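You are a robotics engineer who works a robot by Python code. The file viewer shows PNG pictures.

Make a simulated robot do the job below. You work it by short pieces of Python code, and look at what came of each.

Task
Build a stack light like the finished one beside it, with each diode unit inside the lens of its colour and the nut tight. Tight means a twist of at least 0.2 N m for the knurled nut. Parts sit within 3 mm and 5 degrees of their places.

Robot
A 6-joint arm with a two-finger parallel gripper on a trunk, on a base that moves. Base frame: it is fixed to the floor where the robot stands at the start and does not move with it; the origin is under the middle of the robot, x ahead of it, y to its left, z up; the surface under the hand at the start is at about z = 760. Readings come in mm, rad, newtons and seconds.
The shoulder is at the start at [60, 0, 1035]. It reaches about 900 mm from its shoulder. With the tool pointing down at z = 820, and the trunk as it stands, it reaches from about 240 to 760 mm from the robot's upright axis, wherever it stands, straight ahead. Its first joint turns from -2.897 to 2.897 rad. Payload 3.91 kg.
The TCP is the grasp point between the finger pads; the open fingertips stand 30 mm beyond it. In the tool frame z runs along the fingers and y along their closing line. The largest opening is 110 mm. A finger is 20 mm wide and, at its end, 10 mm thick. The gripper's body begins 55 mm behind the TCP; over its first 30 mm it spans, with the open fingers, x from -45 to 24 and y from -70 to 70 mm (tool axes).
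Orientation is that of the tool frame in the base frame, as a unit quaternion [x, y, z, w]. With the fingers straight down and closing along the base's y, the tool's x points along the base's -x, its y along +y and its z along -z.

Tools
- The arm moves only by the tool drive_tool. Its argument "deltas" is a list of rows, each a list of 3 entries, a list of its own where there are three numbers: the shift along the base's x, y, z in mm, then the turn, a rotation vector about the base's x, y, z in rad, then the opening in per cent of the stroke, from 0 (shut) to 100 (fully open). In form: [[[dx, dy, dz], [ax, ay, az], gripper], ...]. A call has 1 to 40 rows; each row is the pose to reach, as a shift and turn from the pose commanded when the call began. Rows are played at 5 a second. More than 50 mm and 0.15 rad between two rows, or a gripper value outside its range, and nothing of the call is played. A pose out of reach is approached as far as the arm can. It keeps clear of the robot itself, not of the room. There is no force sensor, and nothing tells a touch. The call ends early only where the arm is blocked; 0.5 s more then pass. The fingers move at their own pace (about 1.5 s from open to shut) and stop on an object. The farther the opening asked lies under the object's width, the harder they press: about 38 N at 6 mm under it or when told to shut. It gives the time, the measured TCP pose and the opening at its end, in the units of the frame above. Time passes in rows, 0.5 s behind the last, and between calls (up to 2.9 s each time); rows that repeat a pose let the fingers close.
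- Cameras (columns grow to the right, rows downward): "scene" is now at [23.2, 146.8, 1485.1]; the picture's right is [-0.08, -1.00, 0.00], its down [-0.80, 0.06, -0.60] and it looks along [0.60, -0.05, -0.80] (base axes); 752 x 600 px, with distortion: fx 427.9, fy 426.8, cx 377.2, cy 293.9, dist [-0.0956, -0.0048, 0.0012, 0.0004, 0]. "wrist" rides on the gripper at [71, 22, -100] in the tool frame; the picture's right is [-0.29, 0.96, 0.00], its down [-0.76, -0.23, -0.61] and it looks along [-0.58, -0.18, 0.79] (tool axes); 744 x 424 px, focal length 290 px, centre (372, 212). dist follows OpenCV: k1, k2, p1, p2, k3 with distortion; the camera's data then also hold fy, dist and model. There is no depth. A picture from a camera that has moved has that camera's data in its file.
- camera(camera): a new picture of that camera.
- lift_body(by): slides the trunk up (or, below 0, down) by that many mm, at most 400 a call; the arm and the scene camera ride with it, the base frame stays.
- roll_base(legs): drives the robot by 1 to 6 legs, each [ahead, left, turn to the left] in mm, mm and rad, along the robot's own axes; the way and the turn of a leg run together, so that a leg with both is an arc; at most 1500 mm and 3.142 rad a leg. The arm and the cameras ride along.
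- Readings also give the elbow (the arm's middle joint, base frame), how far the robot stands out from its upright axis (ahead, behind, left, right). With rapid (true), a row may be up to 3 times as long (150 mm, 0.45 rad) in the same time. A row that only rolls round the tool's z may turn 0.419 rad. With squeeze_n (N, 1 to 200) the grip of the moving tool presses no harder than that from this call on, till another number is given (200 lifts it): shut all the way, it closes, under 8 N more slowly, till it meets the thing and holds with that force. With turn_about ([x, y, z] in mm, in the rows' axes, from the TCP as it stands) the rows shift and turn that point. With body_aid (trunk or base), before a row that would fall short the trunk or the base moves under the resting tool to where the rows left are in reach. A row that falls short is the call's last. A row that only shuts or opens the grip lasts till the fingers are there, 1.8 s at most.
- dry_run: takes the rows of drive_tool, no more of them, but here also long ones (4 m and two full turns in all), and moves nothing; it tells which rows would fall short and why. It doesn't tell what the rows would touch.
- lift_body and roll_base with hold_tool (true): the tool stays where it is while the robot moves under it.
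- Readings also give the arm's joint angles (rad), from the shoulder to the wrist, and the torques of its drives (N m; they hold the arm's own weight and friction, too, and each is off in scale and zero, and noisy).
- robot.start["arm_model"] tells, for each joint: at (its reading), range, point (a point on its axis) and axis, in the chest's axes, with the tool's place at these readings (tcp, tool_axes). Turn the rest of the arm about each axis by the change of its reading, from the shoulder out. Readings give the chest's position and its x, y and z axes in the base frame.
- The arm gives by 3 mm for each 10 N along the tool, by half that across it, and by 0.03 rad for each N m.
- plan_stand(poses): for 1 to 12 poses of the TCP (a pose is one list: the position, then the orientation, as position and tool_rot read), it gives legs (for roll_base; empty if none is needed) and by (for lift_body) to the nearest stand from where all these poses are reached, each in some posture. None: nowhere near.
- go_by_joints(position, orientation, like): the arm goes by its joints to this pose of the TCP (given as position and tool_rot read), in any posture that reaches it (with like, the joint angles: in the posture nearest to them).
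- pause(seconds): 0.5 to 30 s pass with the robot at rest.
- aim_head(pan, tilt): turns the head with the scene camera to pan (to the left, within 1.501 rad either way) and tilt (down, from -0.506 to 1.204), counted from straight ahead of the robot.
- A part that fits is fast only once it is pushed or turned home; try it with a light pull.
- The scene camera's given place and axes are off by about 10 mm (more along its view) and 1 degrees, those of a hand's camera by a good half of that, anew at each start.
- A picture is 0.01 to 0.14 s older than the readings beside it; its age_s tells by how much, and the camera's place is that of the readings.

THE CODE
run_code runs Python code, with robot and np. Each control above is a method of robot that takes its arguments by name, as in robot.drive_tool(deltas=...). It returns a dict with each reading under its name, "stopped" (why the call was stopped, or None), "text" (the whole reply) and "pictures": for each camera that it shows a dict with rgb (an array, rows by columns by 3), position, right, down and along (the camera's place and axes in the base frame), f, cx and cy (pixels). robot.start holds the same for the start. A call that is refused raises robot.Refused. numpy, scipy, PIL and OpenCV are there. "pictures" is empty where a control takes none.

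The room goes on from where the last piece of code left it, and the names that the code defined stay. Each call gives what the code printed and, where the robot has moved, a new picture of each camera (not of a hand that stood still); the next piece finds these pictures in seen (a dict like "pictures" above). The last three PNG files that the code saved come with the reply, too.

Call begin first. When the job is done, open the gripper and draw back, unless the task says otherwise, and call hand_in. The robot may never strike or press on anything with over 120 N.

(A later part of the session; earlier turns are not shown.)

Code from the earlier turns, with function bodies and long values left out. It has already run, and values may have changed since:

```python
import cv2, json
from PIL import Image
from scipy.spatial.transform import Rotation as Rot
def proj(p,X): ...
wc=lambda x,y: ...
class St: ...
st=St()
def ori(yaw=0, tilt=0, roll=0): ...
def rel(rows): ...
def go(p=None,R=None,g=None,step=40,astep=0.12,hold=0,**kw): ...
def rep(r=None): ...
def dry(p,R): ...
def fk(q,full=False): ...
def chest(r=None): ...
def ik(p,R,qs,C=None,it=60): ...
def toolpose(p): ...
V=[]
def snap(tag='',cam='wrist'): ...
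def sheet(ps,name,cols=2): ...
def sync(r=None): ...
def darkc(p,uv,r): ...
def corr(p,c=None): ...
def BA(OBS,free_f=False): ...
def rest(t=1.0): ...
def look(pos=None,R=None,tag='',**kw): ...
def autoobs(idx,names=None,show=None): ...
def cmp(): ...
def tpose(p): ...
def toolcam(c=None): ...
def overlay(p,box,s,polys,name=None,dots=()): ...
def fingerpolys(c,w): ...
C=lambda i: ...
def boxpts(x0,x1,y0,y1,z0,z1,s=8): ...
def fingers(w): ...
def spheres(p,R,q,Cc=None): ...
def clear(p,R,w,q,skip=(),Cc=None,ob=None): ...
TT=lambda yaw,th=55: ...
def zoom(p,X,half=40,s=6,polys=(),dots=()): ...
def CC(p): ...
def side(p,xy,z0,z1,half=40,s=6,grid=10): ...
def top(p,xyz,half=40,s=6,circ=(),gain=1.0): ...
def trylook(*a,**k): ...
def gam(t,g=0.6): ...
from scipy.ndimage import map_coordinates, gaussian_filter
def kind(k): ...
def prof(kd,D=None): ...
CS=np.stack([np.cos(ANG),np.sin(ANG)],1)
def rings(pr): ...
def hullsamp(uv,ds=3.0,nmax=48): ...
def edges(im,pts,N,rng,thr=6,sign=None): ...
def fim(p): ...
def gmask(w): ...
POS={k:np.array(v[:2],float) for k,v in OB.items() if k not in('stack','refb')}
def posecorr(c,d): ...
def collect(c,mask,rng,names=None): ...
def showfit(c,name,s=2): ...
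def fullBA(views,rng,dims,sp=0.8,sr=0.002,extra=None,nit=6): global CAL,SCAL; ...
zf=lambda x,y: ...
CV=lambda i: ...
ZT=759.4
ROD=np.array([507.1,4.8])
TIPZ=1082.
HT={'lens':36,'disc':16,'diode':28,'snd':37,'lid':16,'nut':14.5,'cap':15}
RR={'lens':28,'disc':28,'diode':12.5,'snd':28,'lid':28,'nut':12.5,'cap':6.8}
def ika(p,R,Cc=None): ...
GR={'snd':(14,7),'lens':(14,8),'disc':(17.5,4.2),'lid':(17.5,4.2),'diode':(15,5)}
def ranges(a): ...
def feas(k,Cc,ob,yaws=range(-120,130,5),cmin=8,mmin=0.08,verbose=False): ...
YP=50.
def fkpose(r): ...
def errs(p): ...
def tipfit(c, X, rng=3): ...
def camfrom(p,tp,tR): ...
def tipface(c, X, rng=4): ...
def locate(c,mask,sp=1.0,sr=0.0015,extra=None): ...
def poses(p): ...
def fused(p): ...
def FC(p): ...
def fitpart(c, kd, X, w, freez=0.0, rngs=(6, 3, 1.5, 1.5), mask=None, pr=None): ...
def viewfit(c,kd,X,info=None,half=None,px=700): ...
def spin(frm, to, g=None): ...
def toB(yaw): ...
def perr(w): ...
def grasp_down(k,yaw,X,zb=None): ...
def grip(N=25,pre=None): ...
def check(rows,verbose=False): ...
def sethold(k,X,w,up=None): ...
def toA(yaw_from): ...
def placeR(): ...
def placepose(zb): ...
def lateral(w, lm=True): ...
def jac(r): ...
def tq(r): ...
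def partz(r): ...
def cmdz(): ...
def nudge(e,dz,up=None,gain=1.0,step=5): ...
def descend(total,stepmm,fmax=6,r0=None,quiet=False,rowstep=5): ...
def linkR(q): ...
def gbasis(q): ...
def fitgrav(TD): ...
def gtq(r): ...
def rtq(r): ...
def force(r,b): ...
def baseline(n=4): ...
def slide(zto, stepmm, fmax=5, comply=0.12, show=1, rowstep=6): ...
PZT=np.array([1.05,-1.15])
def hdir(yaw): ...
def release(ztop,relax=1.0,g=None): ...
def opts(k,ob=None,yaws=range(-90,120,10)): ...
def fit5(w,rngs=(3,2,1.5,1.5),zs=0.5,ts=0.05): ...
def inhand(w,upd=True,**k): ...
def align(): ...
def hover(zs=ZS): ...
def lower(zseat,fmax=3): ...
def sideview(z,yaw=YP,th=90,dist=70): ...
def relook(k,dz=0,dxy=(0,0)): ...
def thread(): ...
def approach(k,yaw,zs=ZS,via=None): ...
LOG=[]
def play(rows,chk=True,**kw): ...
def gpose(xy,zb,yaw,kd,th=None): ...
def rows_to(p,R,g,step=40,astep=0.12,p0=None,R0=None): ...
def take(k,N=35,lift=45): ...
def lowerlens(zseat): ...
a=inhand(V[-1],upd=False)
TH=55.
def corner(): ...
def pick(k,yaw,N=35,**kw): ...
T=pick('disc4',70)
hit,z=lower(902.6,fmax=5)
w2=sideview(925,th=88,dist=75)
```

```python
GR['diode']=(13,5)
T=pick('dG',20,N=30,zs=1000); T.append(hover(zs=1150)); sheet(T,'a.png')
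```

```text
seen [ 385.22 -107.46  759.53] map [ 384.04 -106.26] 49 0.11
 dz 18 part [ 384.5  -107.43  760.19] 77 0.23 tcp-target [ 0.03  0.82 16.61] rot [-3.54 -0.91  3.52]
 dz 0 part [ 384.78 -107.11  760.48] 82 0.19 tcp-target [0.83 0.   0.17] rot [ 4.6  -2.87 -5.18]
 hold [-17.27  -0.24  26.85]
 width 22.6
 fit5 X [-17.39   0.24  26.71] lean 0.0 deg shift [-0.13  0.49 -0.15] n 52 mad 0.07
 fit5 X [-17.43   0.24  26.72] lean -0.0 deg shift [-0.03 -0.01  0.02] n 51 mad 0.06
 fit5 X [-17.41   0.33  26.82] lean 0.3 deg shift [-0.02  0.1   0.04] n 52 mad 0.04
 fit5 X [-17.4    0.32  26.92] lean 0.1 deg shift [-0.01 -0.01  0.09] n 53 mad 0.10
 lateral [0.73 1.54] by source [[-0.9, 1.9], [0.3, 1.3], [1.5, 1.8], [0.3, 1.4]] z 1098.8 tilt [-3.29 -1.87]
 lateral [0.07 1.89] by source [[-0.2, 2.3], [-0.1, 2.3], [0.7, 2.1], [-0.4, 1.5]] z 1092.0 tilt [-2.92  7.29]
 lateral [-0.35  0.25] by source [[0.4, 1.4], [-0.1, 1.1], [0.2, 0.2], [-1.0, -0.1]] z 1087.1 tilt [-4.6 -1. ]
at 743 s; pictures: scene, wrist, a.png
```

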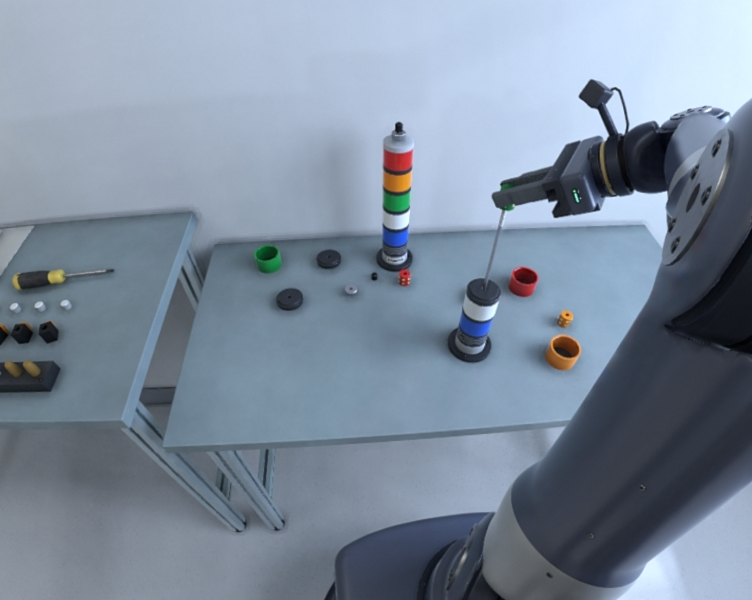

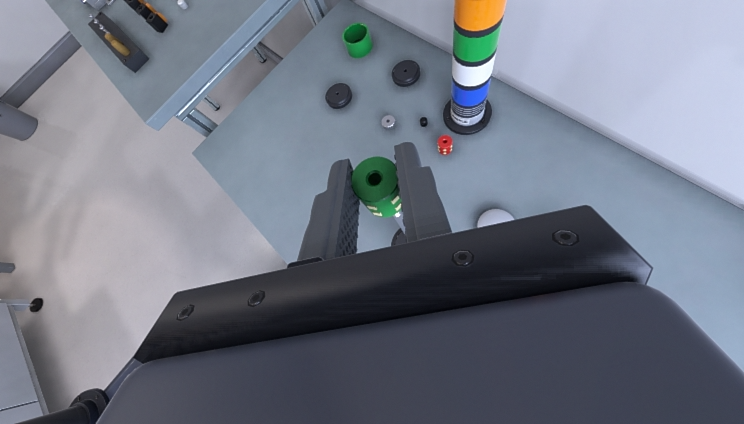

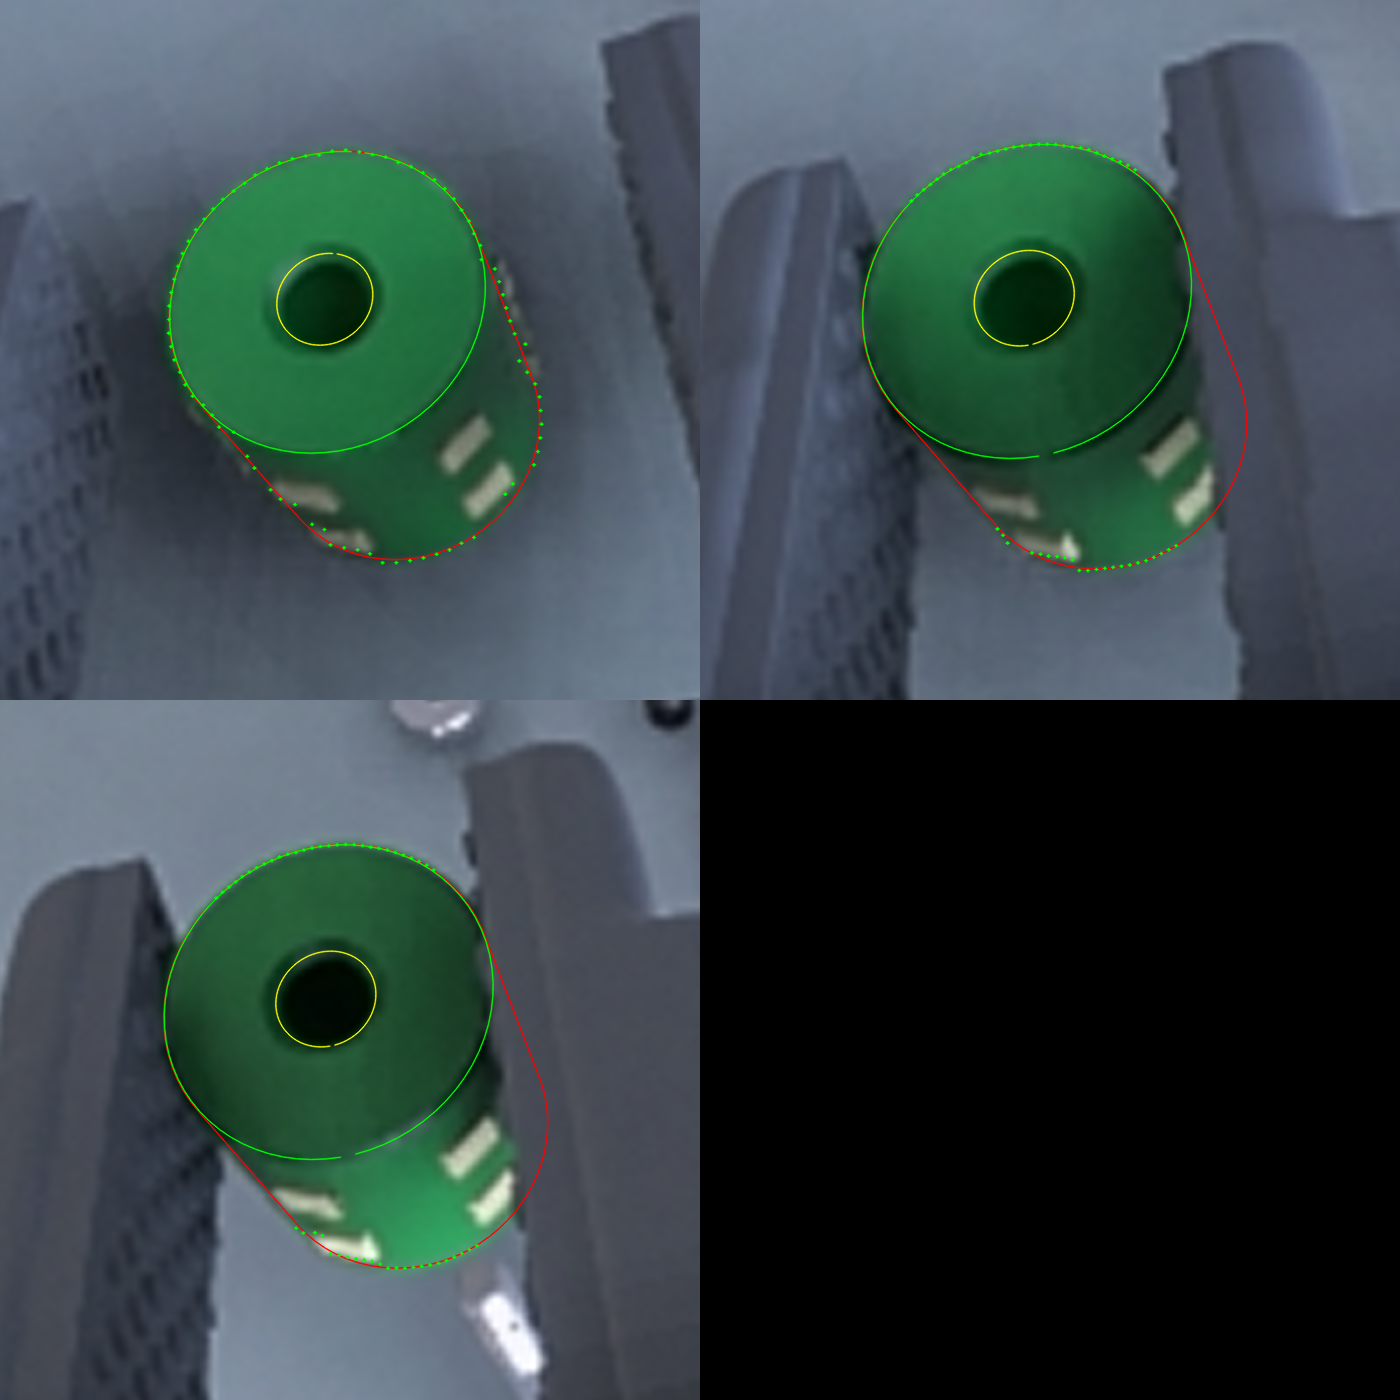

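```python
thread(); hit,z=lower(918.8); assert hit and abs(z-918.8)<2.2
release(947); w=look(tag='placed'); Image.fromarray(zoom(w,np.r_[ROD,925],70,5)).save('a.png')
for yaw in (40,50,60):
    for dz in (0,60,150,250,330):
        p,R=gpose(POS['LG'],ZT+dz,yaw,'lens'); sol=[(q,m) for q,m in ika(p,R) if q[5]>0]
        print(yaw,dz,[(q.round(2).tolist(),round(m,2),clear(p,R,77,q,('LG','table'))[:2]) for q,m in sol])
```

```text
cmd 1083.1 z 1083.7 xy [ 0.87 -0.62] F [-0.52 -0.09  0.54]
  cmd 1079.1 z 1078.7 xy [ 1.43 -1.49] F [0.48 0.79 0.43]
  cmd 1075.1 z 1076.5 xy [ 1.16 -2.31] F [-0.53  2.31  0.39]
  cmd 1059.0 z 1058.9 xy [ 1.42 -1.58] F [-1.34 -0.24  1.41]
  cmd 1048.0 z 1048.1 xy [ 1.31 -0.97] F [1.15 0.27 0.5 ]
  cmd 988.0 z 989.1 xy [ 1.29 -0.7 ] F [-0.7  -0.17  0.05]
  cmd 928.0 z 928.2 xy [ 0.88 -2.28] F [0.28 2.68 0.02]
  cmd 923.8 z 923.7 xy [ 1.61 -1.45] F [-0.59 -0.23 -0.  ]
  cmd 920.8 z 921.1 xy [ 1.44 -0.75] F [-1.84  0.49  0.86]
  cmd 917.8 z 919.0 xy [ 1.06 -2.39] F [-0.69 -0.1   0.67]
  cmd 916.8 z 918.9 xy [ 0.9  -2.18] F [1.13 0.34 3.63]
 contact True z 918.8 expected 918.8
40 0 [([-0.29, 1.25, 0.0, 0.96, 1.51, 0.33, 1.39], np.float64(0.81), [(10.4, 'disc3', 'body'), (16.7, 'disc2', 'body')])]
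40 60 [([-0.29, 1.13, 0.0, 0.98, 1.27, 0.35, 1.65], np.float64(0.93), [(41.5, 'wall', 'fing'), (70.1, 'disc3', 'body')])]
40 150 [([-0.29, 0.99, 0.0, 0.96, 0.91, 0.42, 2.04], np.float64(0.93), [(41.5, 'wall', 'fing'), (122.1, 'ref', 'arm3')])]
40 250 [([-0.29, 0.88, 0.0, 0.85, 0.63, 0.58, 2.36], np.float64(0.65), [(41.5, 'wall', 'fing'), (132.1, 'ref', 'body')])]
40 330 [([-0.29, 0.84, 0.0, 0.68, 0.49, 0.76, 2.53], np.float64(0.47), [(41.5, 'wall', 'fing'), (142.0, 'ref', 'body')])]
50 0 [([-0.25, 1.28, 0.0, 0.87, 1.34, 0.52, 1.44], np.float64(0.78), [(10.4, 'disc3', 'body'), (11.0, 'disc2', 'body')])]
50 60 [([-0.25, 1.17, 0.0, 0.9, 1.2, 0.54, 1.6], np.float64(0.86), [(38.4, 'wall', 'fing'), (70.1, 'disc3', 'body')])]
50 150 [([-0.25, 1.03, 0.0, 0.88, 0.98, 0.61, 1.86], np.float64(0.84), [(38.4, 'wall', 'fing'), (91.8, 'ref', 'arm3')])]
50 250 [([-0.25, 0.93, 0.0, 0.76, 0.77, 0.76, 2.13], np.float64(0.72), [(38.4, 'wall', 'fing'), (106.1, 'ref', 'arm3')])]
50 330 [([-0.25, 0.9, 0.0, 0.57, 0.65, 0.92, 2.32], np.float64(0.54), [(38.4, 'wall', 'fing'), (132.8, 'ref', 'body')])]
60 0 [([-0.21, 1.34, 0.0, 0.75, 1.21, 0.71, 1.46], np.float64(0.71), [(10.1, 'disc2', 'body'), (16.6, 'disc3', 'body')])]
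60 60 [([-0.21, 1.23, 0.0, 0.78, 1.13, 0.74, 1.57], np.float64(0.74), [(36.9, 'wall', 'fing'), (63.8, 'ref', 'arm3')])]
60 150 [([-0.21, 1.1, 0.0, 0.75, 0.99, 0.82, 1.77], np.float64(0.72), [(36.9, 'wall', 'fing'), (63.8, 'ref', 'arm3')])]
60 250 [([-0.21, 1.0, 0.0, 0.62, 0.84, 0.95, 2.0], np.float64(0.59), [(36.9, 'wall', 'fing'), (81.1, 'ref', 'arm3')])]
60 330 [([-0.21, 0.99, 0.0, 0.4, 0.75, 1.11, 2.19], np.float64(0.37), [(36.9, 'wall', 'fing'), (128.3, 'ref', 'body')])]
at 773 s; pictures: scene, wrist, a.png
```

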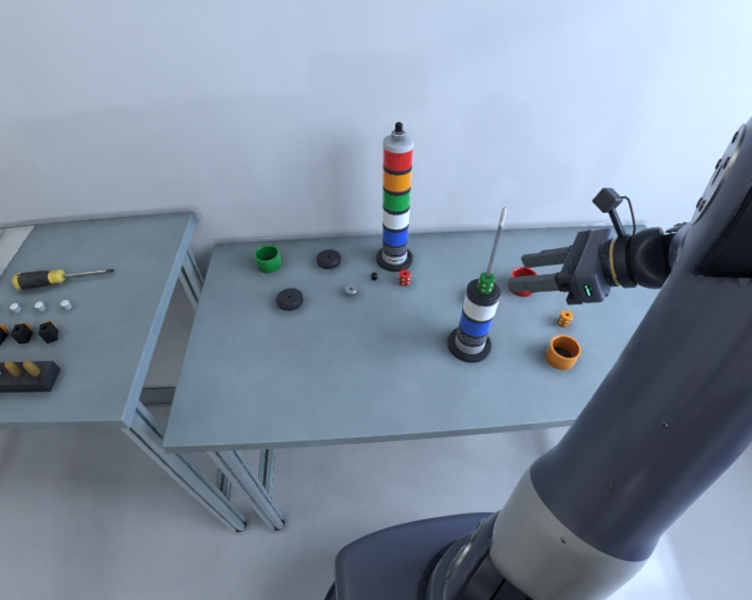

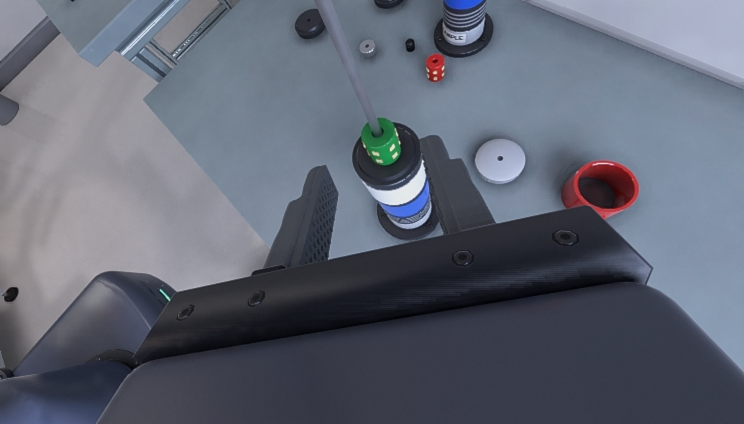

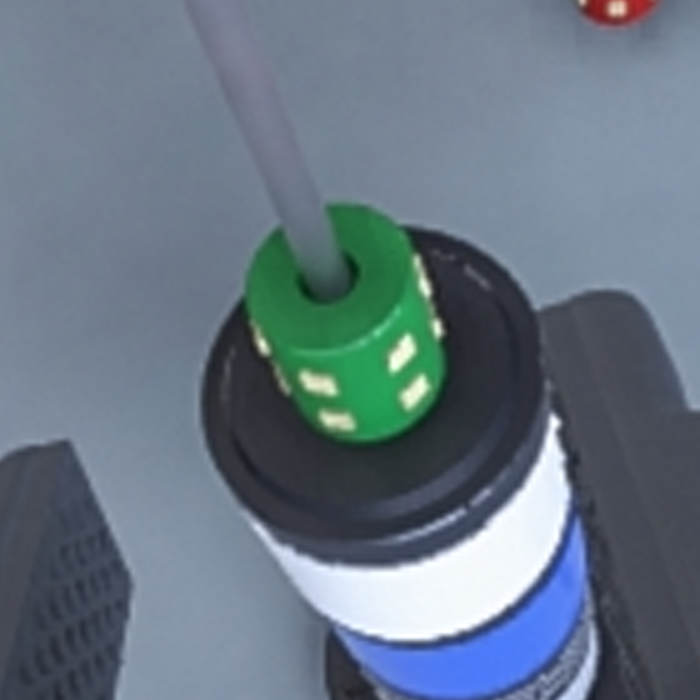

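```python
go([st.p[0],st.p[1],1155]); go([600,300,1155],TT(55,TH)); st.minclr=6
T=pick('LG',50,via=[[750,375,1000]]); st.minclr=8
go([740,370,980]); w=look([600,300,1150],TT(55,TH)); inhand(w)
T.append(hover(zs=1150)); sheet(T,'a.png')
```

```text
seen [786.76 392.31 760.38] map [786.24 392.81] 81 0.11
 dz 18 part [786.26 391.31 758.51] 62 0.55 tcp-target [ 4.1   1.97 16.38] rot [ 2.25  3.27 -2.2 ]
 dz 0 part [786.61 391.26 761.49] 91 0.14 tcp-target [-0.54 -0.86  0.67] rot [ 0.73 -3.08 -2.34]
 hold [-18.31  -0.22  26.16]
 width 54.3
 fit5 X [-18.33   0.13  26.57] lean -0.2 deg shift [0.02 0.35 0.47] n 96 mad 0.09
 fit5 X [-18.74   0.5   27.02] lean 1.0 deg shift [-0.58  0.37  0.19] n 89 mad 0.09
 fit5 X [-19.14   0.36  27.22] lean -1.5 deg shift [-0.14 -0.14  0.58] n 92 mad 0.09
 fit5 X [-18.69   0.61  27.43] lean -0.2 deg shift [0.48 0.25 0.25] n 46 mad 0.21
 fit5 X [-19.14   0.75  27.55] lean 0.2 deg shift [-0.48  0.14  0.07] n 43 mad 0.17
 lateral [0.34 1.13] by source [[1.1, 1.9], [0.3, 0.5], [0.1, 1.0], [0.6, 1.6]] z 1098.1 tilt [-4.14  2.49]
 lateral [-0.78 -0.04] by source [[0.1, 1.0], [-0.1, -0.7], [-1.3, 0.3], [-0.6, -0.1]] z 1092.9 tilt [-4.68  2.91]
 lateral [-0.16 -0.36] by source [[0.5, -0.3], [-0.2, -0.5], [-0.6, -0.2], [0.3, -0.5]] z 1086.5 tilt [-3.83  2.57]
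at 816 s; pictures: scene, wrist, a.png
```

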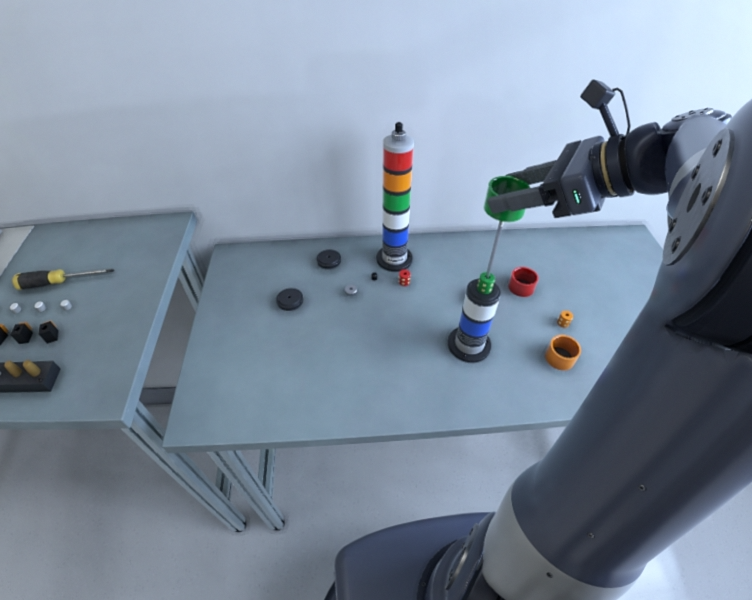

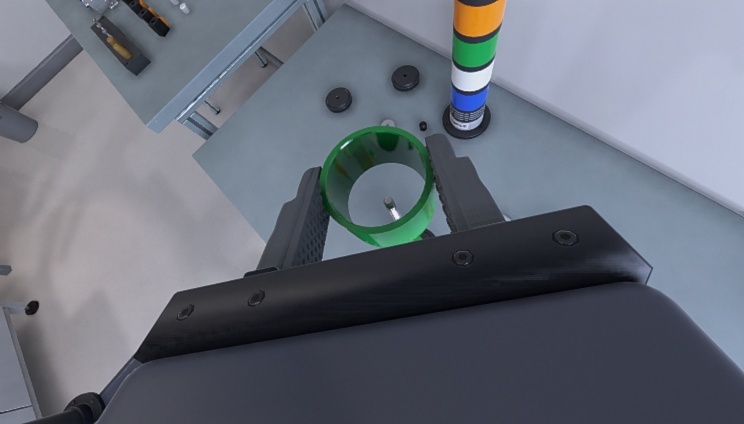

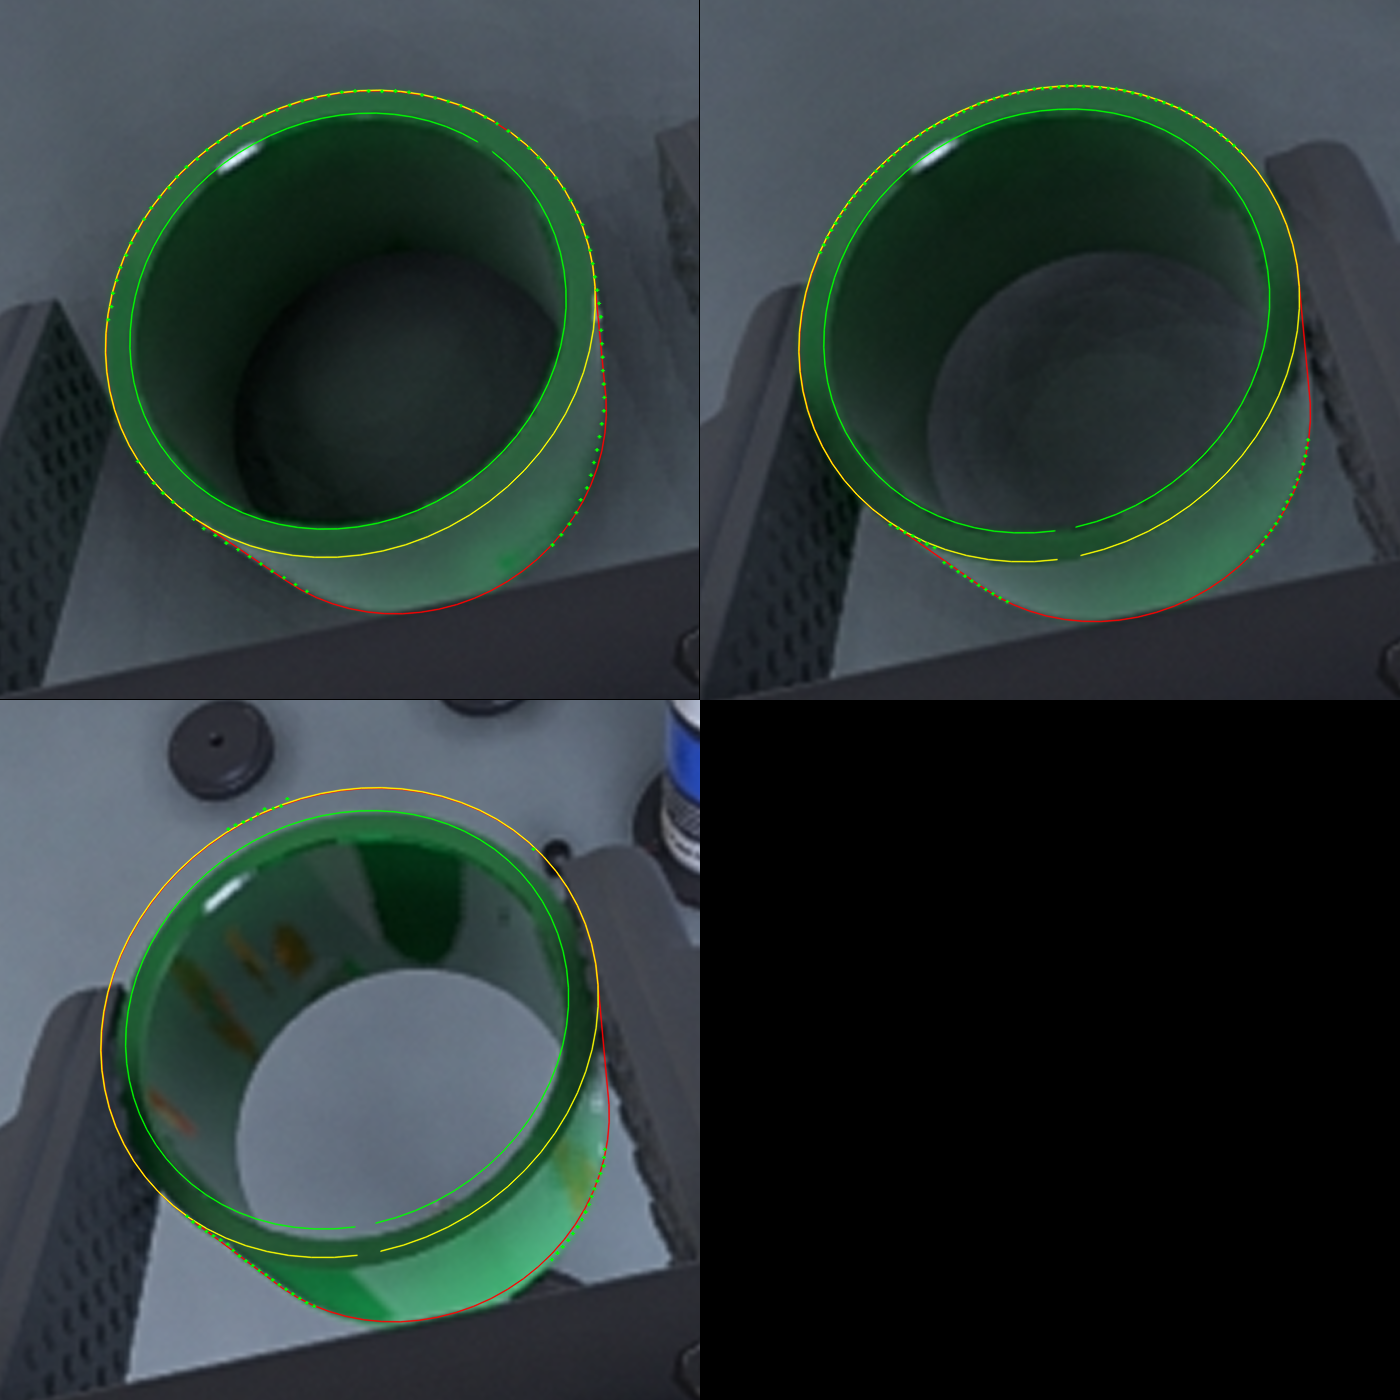

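```python
import copy
def refit(w,verbose=True):
    H=st.held; keep=(H['X'].copy(),H['up'].copy()); best=None
    c=toolcam(); im=w['rgb'].astype(np.float32); mk=gmask(w['rd']['gripper_width']); RG=rings(prof(H['kd'])); hd=np.cross(H['up'],[0,1,0]); hd=hd*np.sign(hd[2])
    for lean in (-8,-4,0,4,8):
        up=Rot.from_rotvec([0,np.radians(lean),0]).apply(H['up']); U=Rot.align_vectors([up],[[0,0,1]])[0]
        for dz in np.arange(-12,3,1.5):
            for dh in np.arange(-6,6.1,1):
                X=H['X']+dz*H['up']+dh*hd; a,b,t,pts,N,P=hullsamp(proj(c,U.apply(RG[::2])+X),3,100); m=mk[pts[:,1].round().astype(int),pts[:,0].round().astype(int)]==0
                f=lambda Q: np.stack([map_coordinates(im[...,k],[Q[:,1],Q[:,0]],order=1) for k in range(3)],1)
                sc=np.minimum(np.linalg.norm(f(pts[m]+1.2*N[m])-f(pts[m]-1.2*N[m]),axis=1),50).mean()
                if best is None or sc>best[0]: best=(sc,X,up,dz,dh,lean)
    H['X'],H['up']=best[1],best[2]
    out=fit5(w,zs=3.0,ts=0.1); H['X'],H['up']=keep
    return out
ids=[p['i'] for p in V[-9:] if p['cam']=='wrist']
st.held['X']=np.array([-18.33,0.13,26.57]); st.held['up']=np.array([np.sin(np.radians(55)),0,-np.cos(np.radians(55))])
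T=[]
for i in ids[-7:]:
    print(i,V[i]['tag'],V[i]['rd']['time_s'],V[i]['rd']['gripper_width']); Xn,upn,img=refit(V[i]); T.append(cv2.resize(img,(480,480)))
    print('   slid',(Xn-st.held['X'])@st.held['up'],'theta',np.degrees(np.arctan2(upn[0],-upn[2])))
sheet(T,'a.png',3)
print([(l['time_s'],l['gripper_width']) for l in LOG[-16:]])
```

```text
175 held 791.2 54.3
 fit5 X [-23.03  -0.12  31.62] lean -2.5 deg shift [-1.1  -0.25  2.28] n 91 mad 0.31
   slid -6.746342109063781 theta 53.545608822157924
176  794.1 54.3
 fit5 X [-19.71   0.27  27.62] lean 1.3 deg shift [-0.37  0.14 -0.17] n 96 mad 0.11
   slid -1.7328844968395865 theta 57.67540788888476
177  801.6 54.3
 fit5 X [-19.66   0.24  27.48] lean 1.3 deg shift [-0.31  0.11 -0.29] n 93 mad 0.10
   slid -1.612186934876912 theta 57.72880831060459
178  807.8 54.3
 fit5 X [-22.89   0.22  30.92] lean 3.2 deg shift [-0.19  0.09  0.06] n 95 mad 0.06
   slid -6.230138381654695 theta 55.77953314627882
179  812.3 54.3
 fit5 X [-22.86   0.26  30.86] lean -0.7 deg shift [-0.06  0.13  0.21] n 95 mad 0.07
   slid -6.168090008206678 theta 55.692407209533236
180  814.1 54.3
 fit5 X [-22.86   0.27  30.86] lean -0.7 deg shift [-0.06  0.14  0.21] n 95 mad 0.08
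   slid -6.168468192066353 theta 55.68800639020252
181  816.0 54.3
 fit5 X [-22.84   0.27  30.87] lean -0.7 deg shift [-0.05  0.14  0.22] n 95 mad 0.07
   slid -6.163597805200807 theta 55.6755957776666
[(778.5, 48.8), (780.9, 76.7), (782.2, 76.7), (784.5, 76.7), (786.3, 76.7), (787.9, 59.7), (788.9, 54.3), (790.2, 54.3), (793.1, 54.3), (796.8, 54.3), (800.6, 54.3), (806.5, 54.3), (806.8, 54.3), (809.8, 54.3), (813.1, 54.3), (815.0, 54.3)]
at 816 s; pictures: a.png
```

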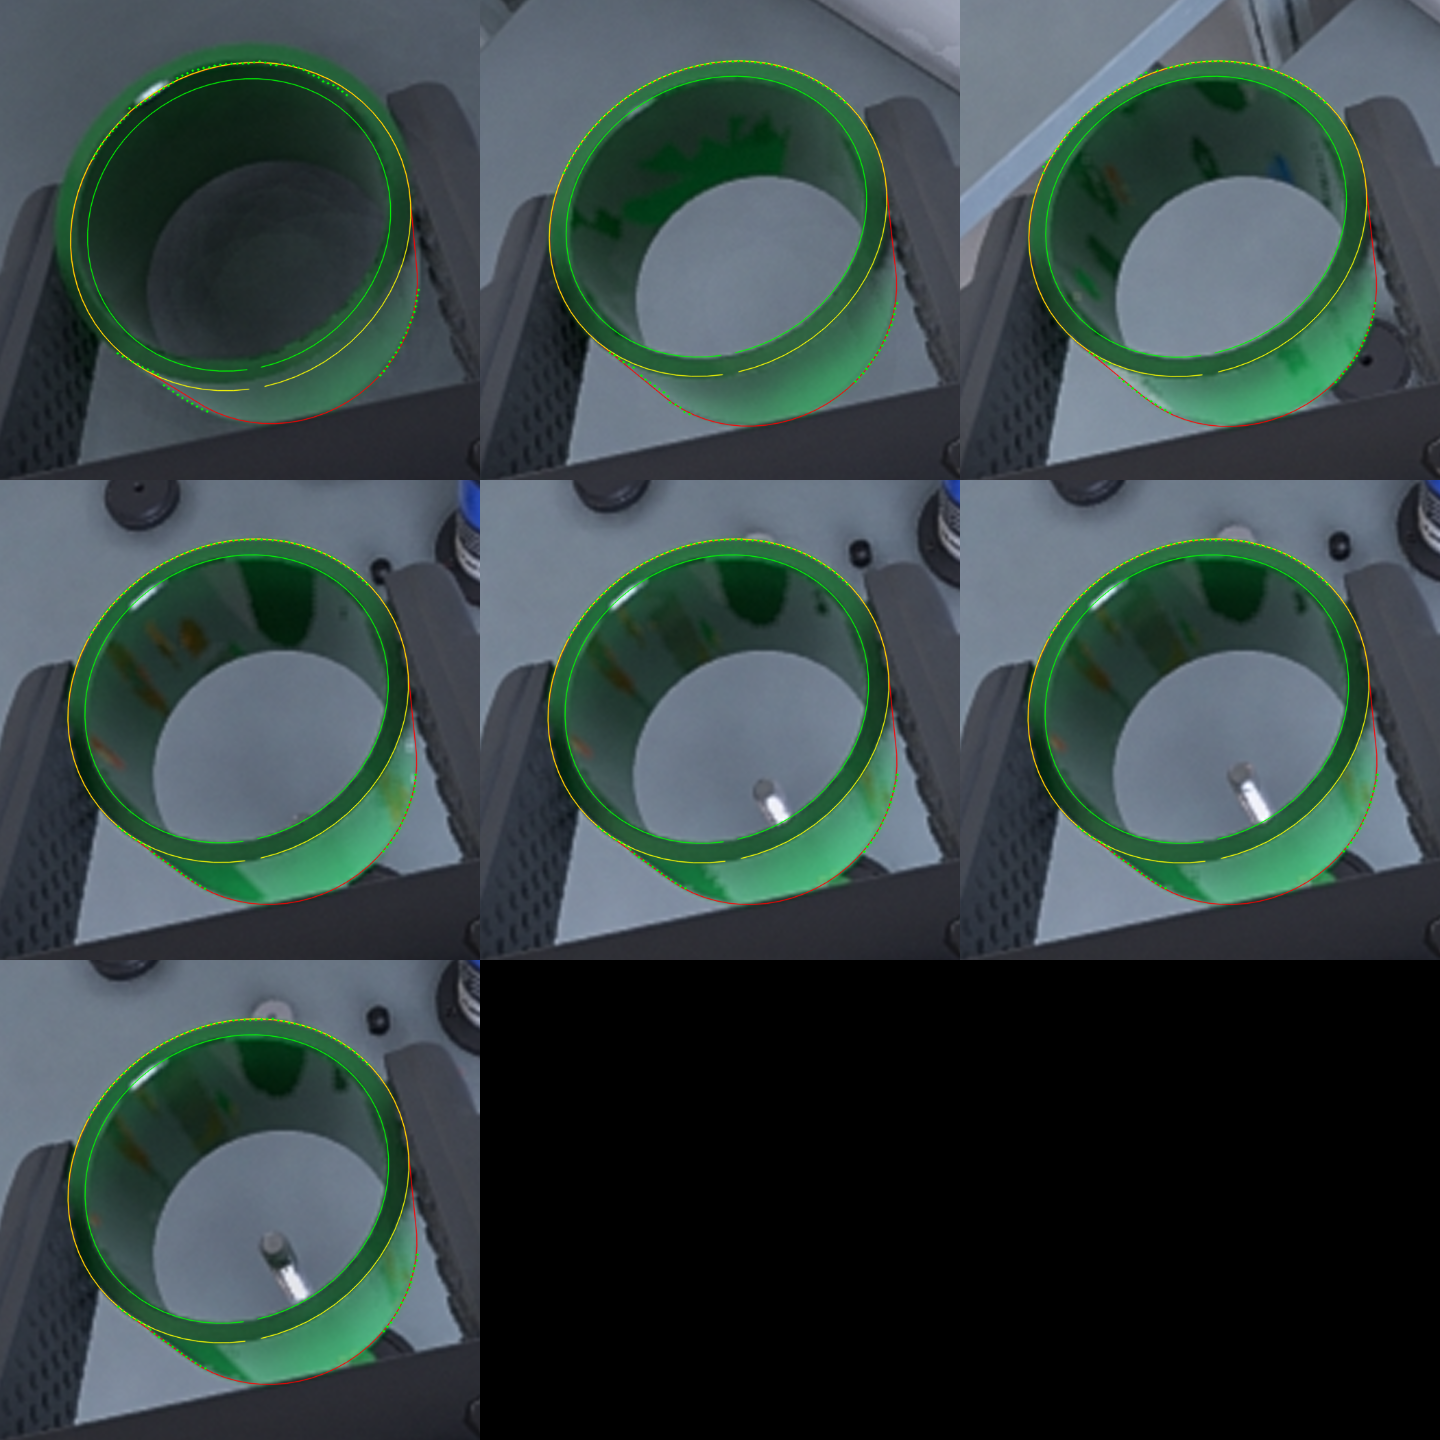

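```python
def sethand(Xn,upn):
    H=st.held; U=Rot.align_vectors([upn],[[0,0,1]])[0]; kd=H['kd']
    pts=np.vstack([np.c_[r*CS[::3],np.full(24,z)] for r in (0,RR[kd]/3,RR[kd]*2/3,RR[kd]) for z in (0,HT[kd]/2,HT[kd])])
    H['X']=Xn; H['up']=upn; H['pts']=U.apply(pts)+Xn
sethand(Xn,upn)
def lensgo(z,step=20):
    e=partz(st.last)[:2]-ROD-PZT; up=Rot.from_quat(st.last['tool_rot']).apply(st.held['up']); print('  off',e,up[:2]*1000)
    nudge(e,z-cmdz()[2],up,0.6,step=step); F=force(st.last,st.b); assert np.linalg.norm(F)<5,F
lensgo(1000); lensgo(955)
w=look(); a=inhand(w,upd=False,zs=2.0); Image.fromarray(a).save('a.png'); print(partz(st.last))
```

```text
off [-0.29  0.68] [-6.72  3.8 ]
  off [-0.87 -0.92] [3.52 0.8 ]
 fit5 X [-22.87   0.23  31.06] lean 0.2 deg shift [-0.06 -0.04  0.14] n 88 mad 0.09
[509.66   2.76 954.48]
at 821 s; pictures: scene, wrist, a.png
```

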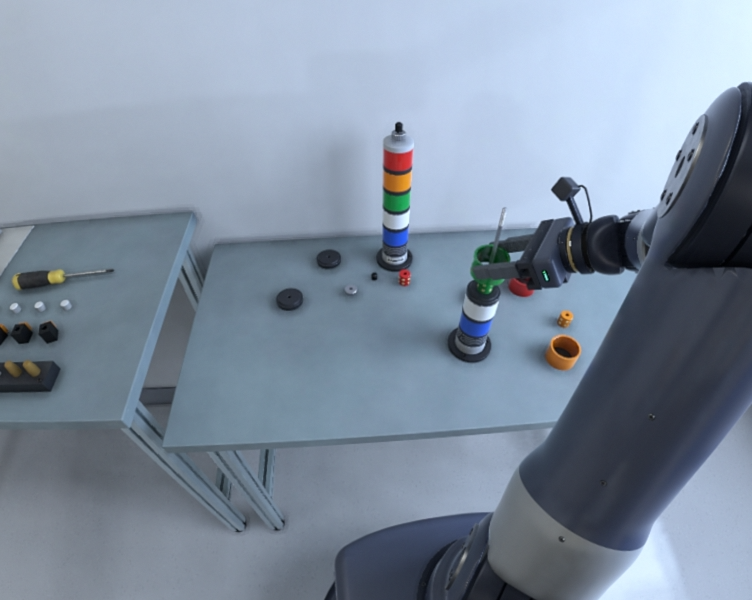

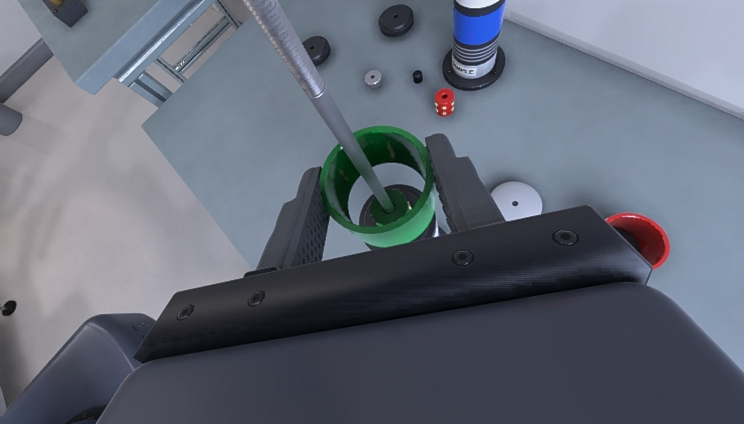

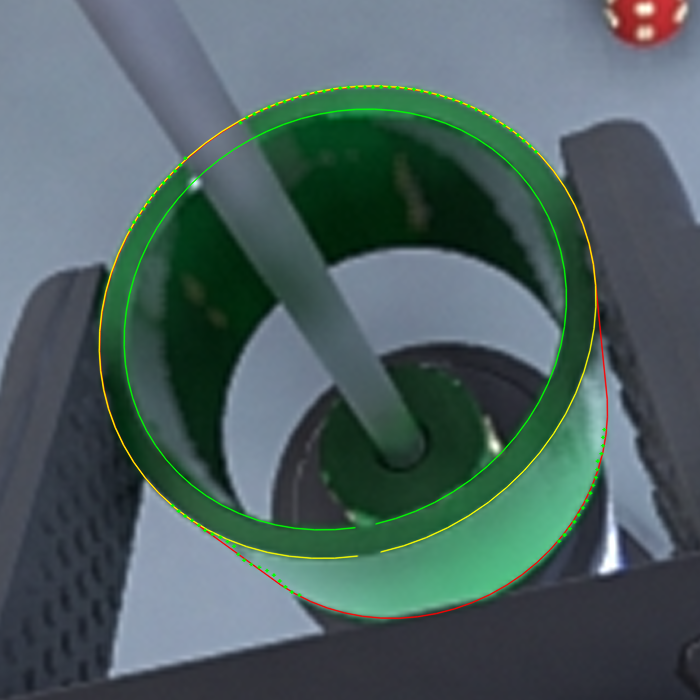

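```python
def seatlens(zseat):
    st.skip=('rod','stack')
    for zt in(zseat+22,zseat+12,zseat+6):
        e=partz(st.last)[:2]-ROD-PZT; up=Rot.from_quat(st.last['tool_rot']).apply(st.held['up']); print('  off',e,up[:2]*1000)
        nudge(e,zt-cmdz()[2],up,0.55); rest(0.5)
    hit=slide(zseat-5,1.0,fmax=5,show=2); w=look(); tp,tR=fused(w); z=np.mean([partz(st.last)[2],(tp+tR.apply(st.held['X']))[2]])
    print(' contact',hit,'z %.1f expected %.1f'%(z,zseat)); return hit,z
hit,z=seatlens(916.5); a=inhand(V[-1],upd=False,zs=2.0); assert hit and abs(z-916.5)<1.8
release(952,relax=1.5)
go(st.p+[0,0,10]); w2=sideview(950,th=88,dist=75)
sheet([a,side(w2,ROD,860,965,45,6.6)],'a.png'); go(st.p+[0,0,60],TT(YP,TH)); opts('disc2',yaws=range(30,110,10)); opts('disc3',yaws=range(10,70,5))
```

```text
off [ 1.51 -0.89] [ 2.62 -5.6 ]
  off [-0.23  0.29] [ 2.53 -7.6 ]
  off [-0.09 -0.39] [-5.22  0.6 ]
  cmd 920.5 z 920.2 xy [1.45 0.43] F [-0.45 -0.41  0.41]
  cmd 918.5 z 917.6 xy [ 1.58 -0.  ] F [ 1.64  0.56 -1.01]
  cmd 916.5 z 917.5 xy [ 1.02 -0.2 ] F [-1.3  -0.42  1.59]
  cmd 915.5 z 917.3 xy [1.04 0.11] F [-1.34 -1.32  7.3 ]
 contact True z 916.9 expected 916.5
 fit5 X [-22.95   0.2   31.02] lean -0.2 deg shift [-0.08 -0.07  0.18] n 82 mad 0.06
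30 (25.1, 'table', 'body') margin 0.12 q5..7 [2.74 0.42 0.26] [0.28 0.62 2.8 ]
40 (23.9, 'nut', 'body') margin 0.55 q5..7 [2.28 0.47 0.54] [0.55 0.73 2.45]
50 (12.6, 'nut', 'body') margin 0.80 q5..7 [1.91 0.57 0.75] [0.72 0.88 2.2 ]
60 (14.1, 'nut', 'body') margin 0.95 q5..7 [1.62 0.69 0.88] [0.82 1.05 2.04]
70 (20.0, 'nut', 'body') margin 0.77 q5..7 [1.4  0.83 0.97] [0.88 1.24 1.92]
80 (24.4, 'nut', 'body') margin 0.58 q5..7 [1.23 0.99 1.02] [0.92 1.43 1.84]
90 (15.3, 'disc3', 'body') margin 0.38 q5..7 [1.1  1.15 1.05] [0.96 1.63 1.8 ]
20 (10.5, 'cap', 'body') margin 0.15 q5..7 [2.46 0.24 0.56] [0.23 0.72 2.86]
25 (12.7, 'cap', 'body') margin 0.31 q5..7 [2.15 0.3  0.8 ] [0.36 0.76 2.69]
30 (15.6, 'nut', 'body') margin 0.45 q5..7 [1.92 0.36 0.95] [0.48 0.81 2.55]
35 (14.4, 'nut', 'body') margin 0.57 q5..7 [1.75 0.44 1.05] [0.57 0.88 2.43]
40 (8.3, 'ref', 'body') margin 0.67 q5..7 [1.61 0.52 1.12] [0.64 0.96 2.33]
at 840 s; pictures: scene, wrist, a.png
```

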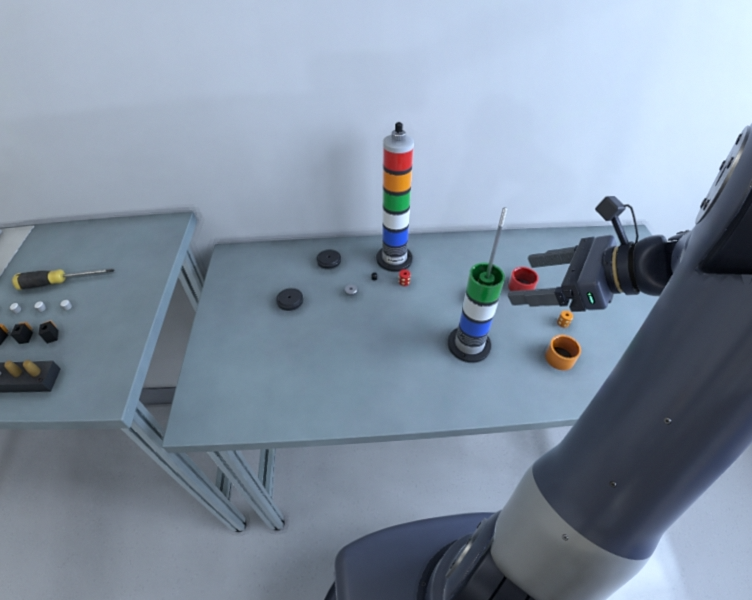

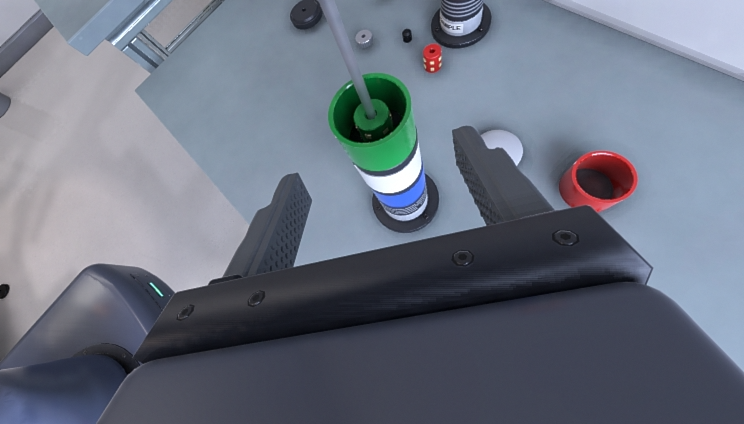

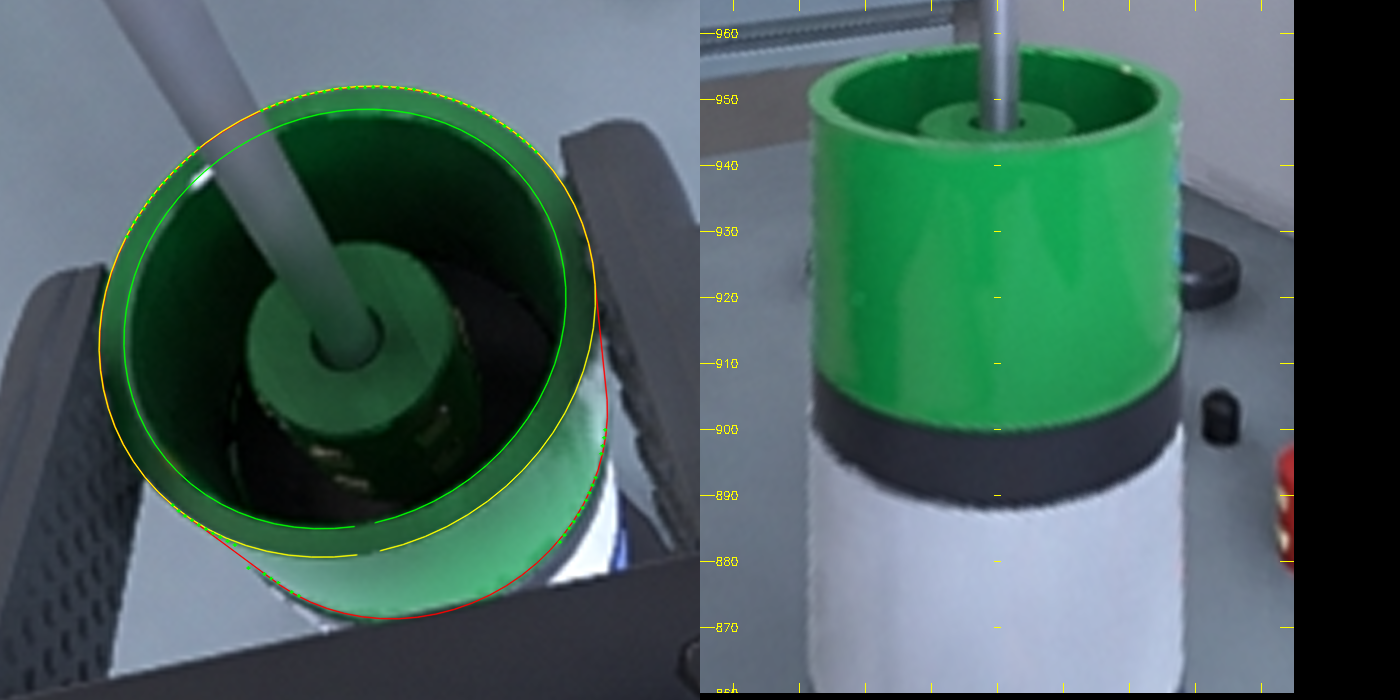

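```python
def steady(w=None,tol=0.9):
    w=w or look(); X0=st.held['X'].copy(); u0=st.held['up'].copy(); Xn,upn,img=fit5(w,zs=1.5,rngs=(5,3,2,1.5))
    d=np.linalg.norm(Xn-X0); a=np.degrees(np.arccos(min(1,upn@u0)))
    if d>tol or a>1.6:
        Image.fromarray(img).save('slip.png'); raise RuntimeError('shifted in the grip %.1f mm %.1f deg'%(d,a))
    return img
def pick(k,yaw,N=35,tests=2,**kw):
    a=approach(k,yaw,**kw); F=force(st.last,np.zeros(6)); assert np.linalg.norm(F)<2.5,F
    if kind(k) in('disc','lid'):
        print(' corner',corner())
        if abs(corner()-3.8)>0.8: relook(k,3.8-corner())
    b=take(k,N,lift=6); p0=st.p.copy()
    for i in range(tests):
        play([(p0+[0,0,z],st.R,0) for z in (5,15,5,0,5,15,5,0)*2]); steady(tol=1.3)
    w=look(p0+[0,0,45]); steady(w,1.3); inhand(w); st.skip=(); st.chkheld=True
    return [a,b]
def hover(zs=1150):
    st.skip=(); st.chkheld=True
    if st.p[2]<zs-1: go([st.p[0],st.p[1],zs])
    p,R=placepose(TIPZ+36); go([p[0],p[1],max(zs,p[2])],R); w=look(p,R); steady(w,1.3); img=inhand(w)
    st.skip=('rod',); st.chkheld=False
    p,R=placepose(TIPZ+16); go(p,R,step=8); baseline(2); align()
    return img
go([st.p[0],st.p[1],1155])
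T=pick('disc2',70,zs=1155); T.append(hover()); sheet(T,'a.png')
```

```text
seen [667.33 345.91 759.99] map [666.24 345.63] 82 0.15
 dz 18 part [666.89 345.16 759.89] 98 0.13 tcp-target [ 0.02  1.67 17.99] rot [-0.81  4.15  0.86]
 dz 0 part [666.98 345.6  760.41] 113 0.19 tcp-target [-0.48 -0.91  0.17] rot [-0.93  4.03  0.7 ]
 corner 4.113776569712627
 hold [-14.21   0.25  31.17]
 width 54.4
 fit5 X [-14.24   0.19  31.32] lean -0.2 deg shift [-0.02 -0.07  0.17] n 103 mad 0.08
 fit5 X [-13.81  -0.39  31.85] lean -6.5 deg shift [ 0.91 -0.58  1.3 ] n 134 mad 0.21
Traceback (most recent call last):
  File "code70", line 26, in <module>
    T=pick('disc2',70,zs=1155); T.append(hover()); sheet(T,'a.png')
  File "code70", line 15, in pick
    play([(p0+[0,0,z],st.R,0) for z in (5,15,5,0,5,15,5,0)*2]); steady(tol=1.3)
                                                                ~~~~~~^^^^^^^^^
  File "code70", line 6, in steady
    Image.fromarray(img).save('slip.png'); raise RuntimeError('shifted in the grip %.1f mm %.1f deg'%(d,a))
                                           ^^^^^^^^^^^^^^^^^^^^^^^^^^^^^^^^^^^^^^^^^^^^^^^^^^^^^^^^^^^^^^^^
RuntimeError: shifted in the grip 0.9 mm 6.5 deg
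at 860 s; pictures: scene, wrist, slip.png
```

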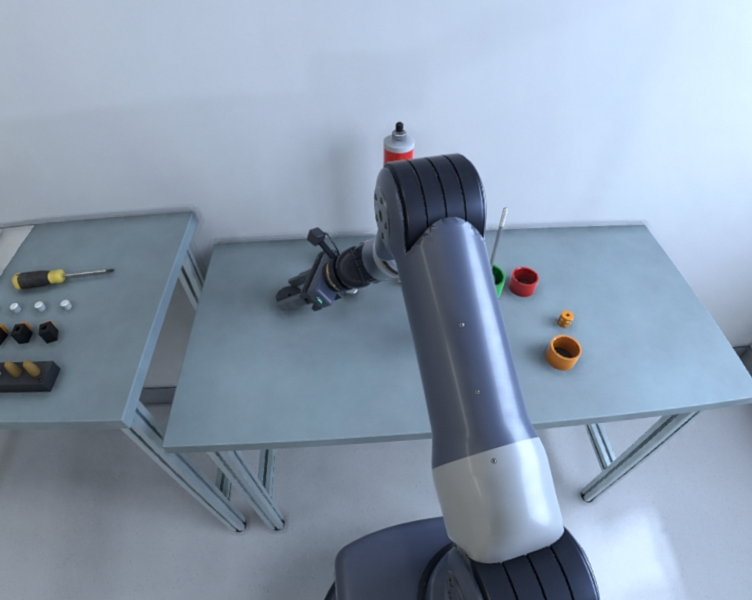

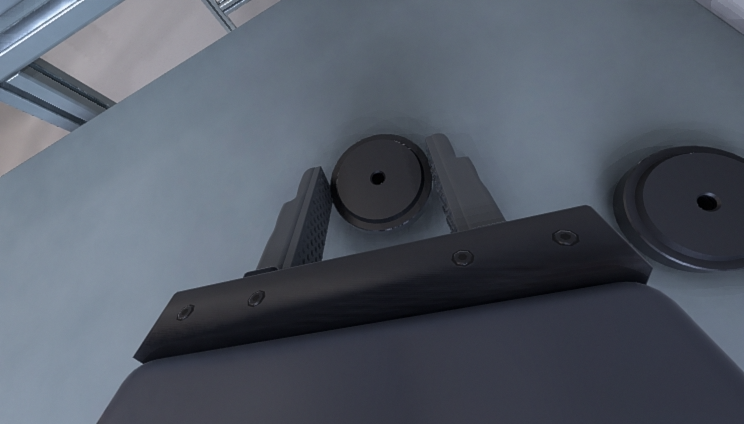

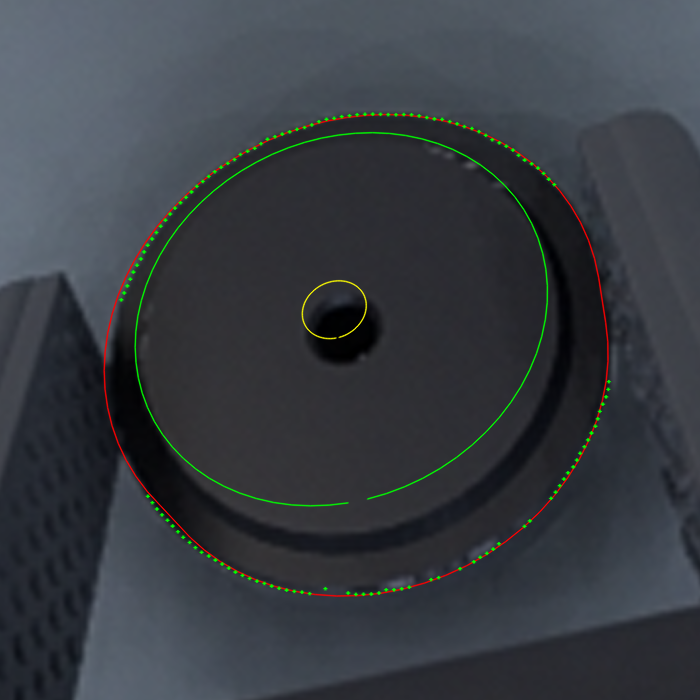

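```python
def holeuv(w):
    H=st.held; c=toolcam(); uv=proj(c,H['X']+H['up']*HT[H['kd']])[0]; return np.array(darkc(w,uv,8.5))
for p in V[-2:]: print(p['i'],p['tag'],holeuv(p))
box=(320,120,445,245); sheet([gam(overlay(p,box,5.5,[])) for p in V[-2:]],'a.png')
```

```text
188 held [377.44 177.98]
189  [377.43 177.98]
at 860 s; pictures: a.png
```

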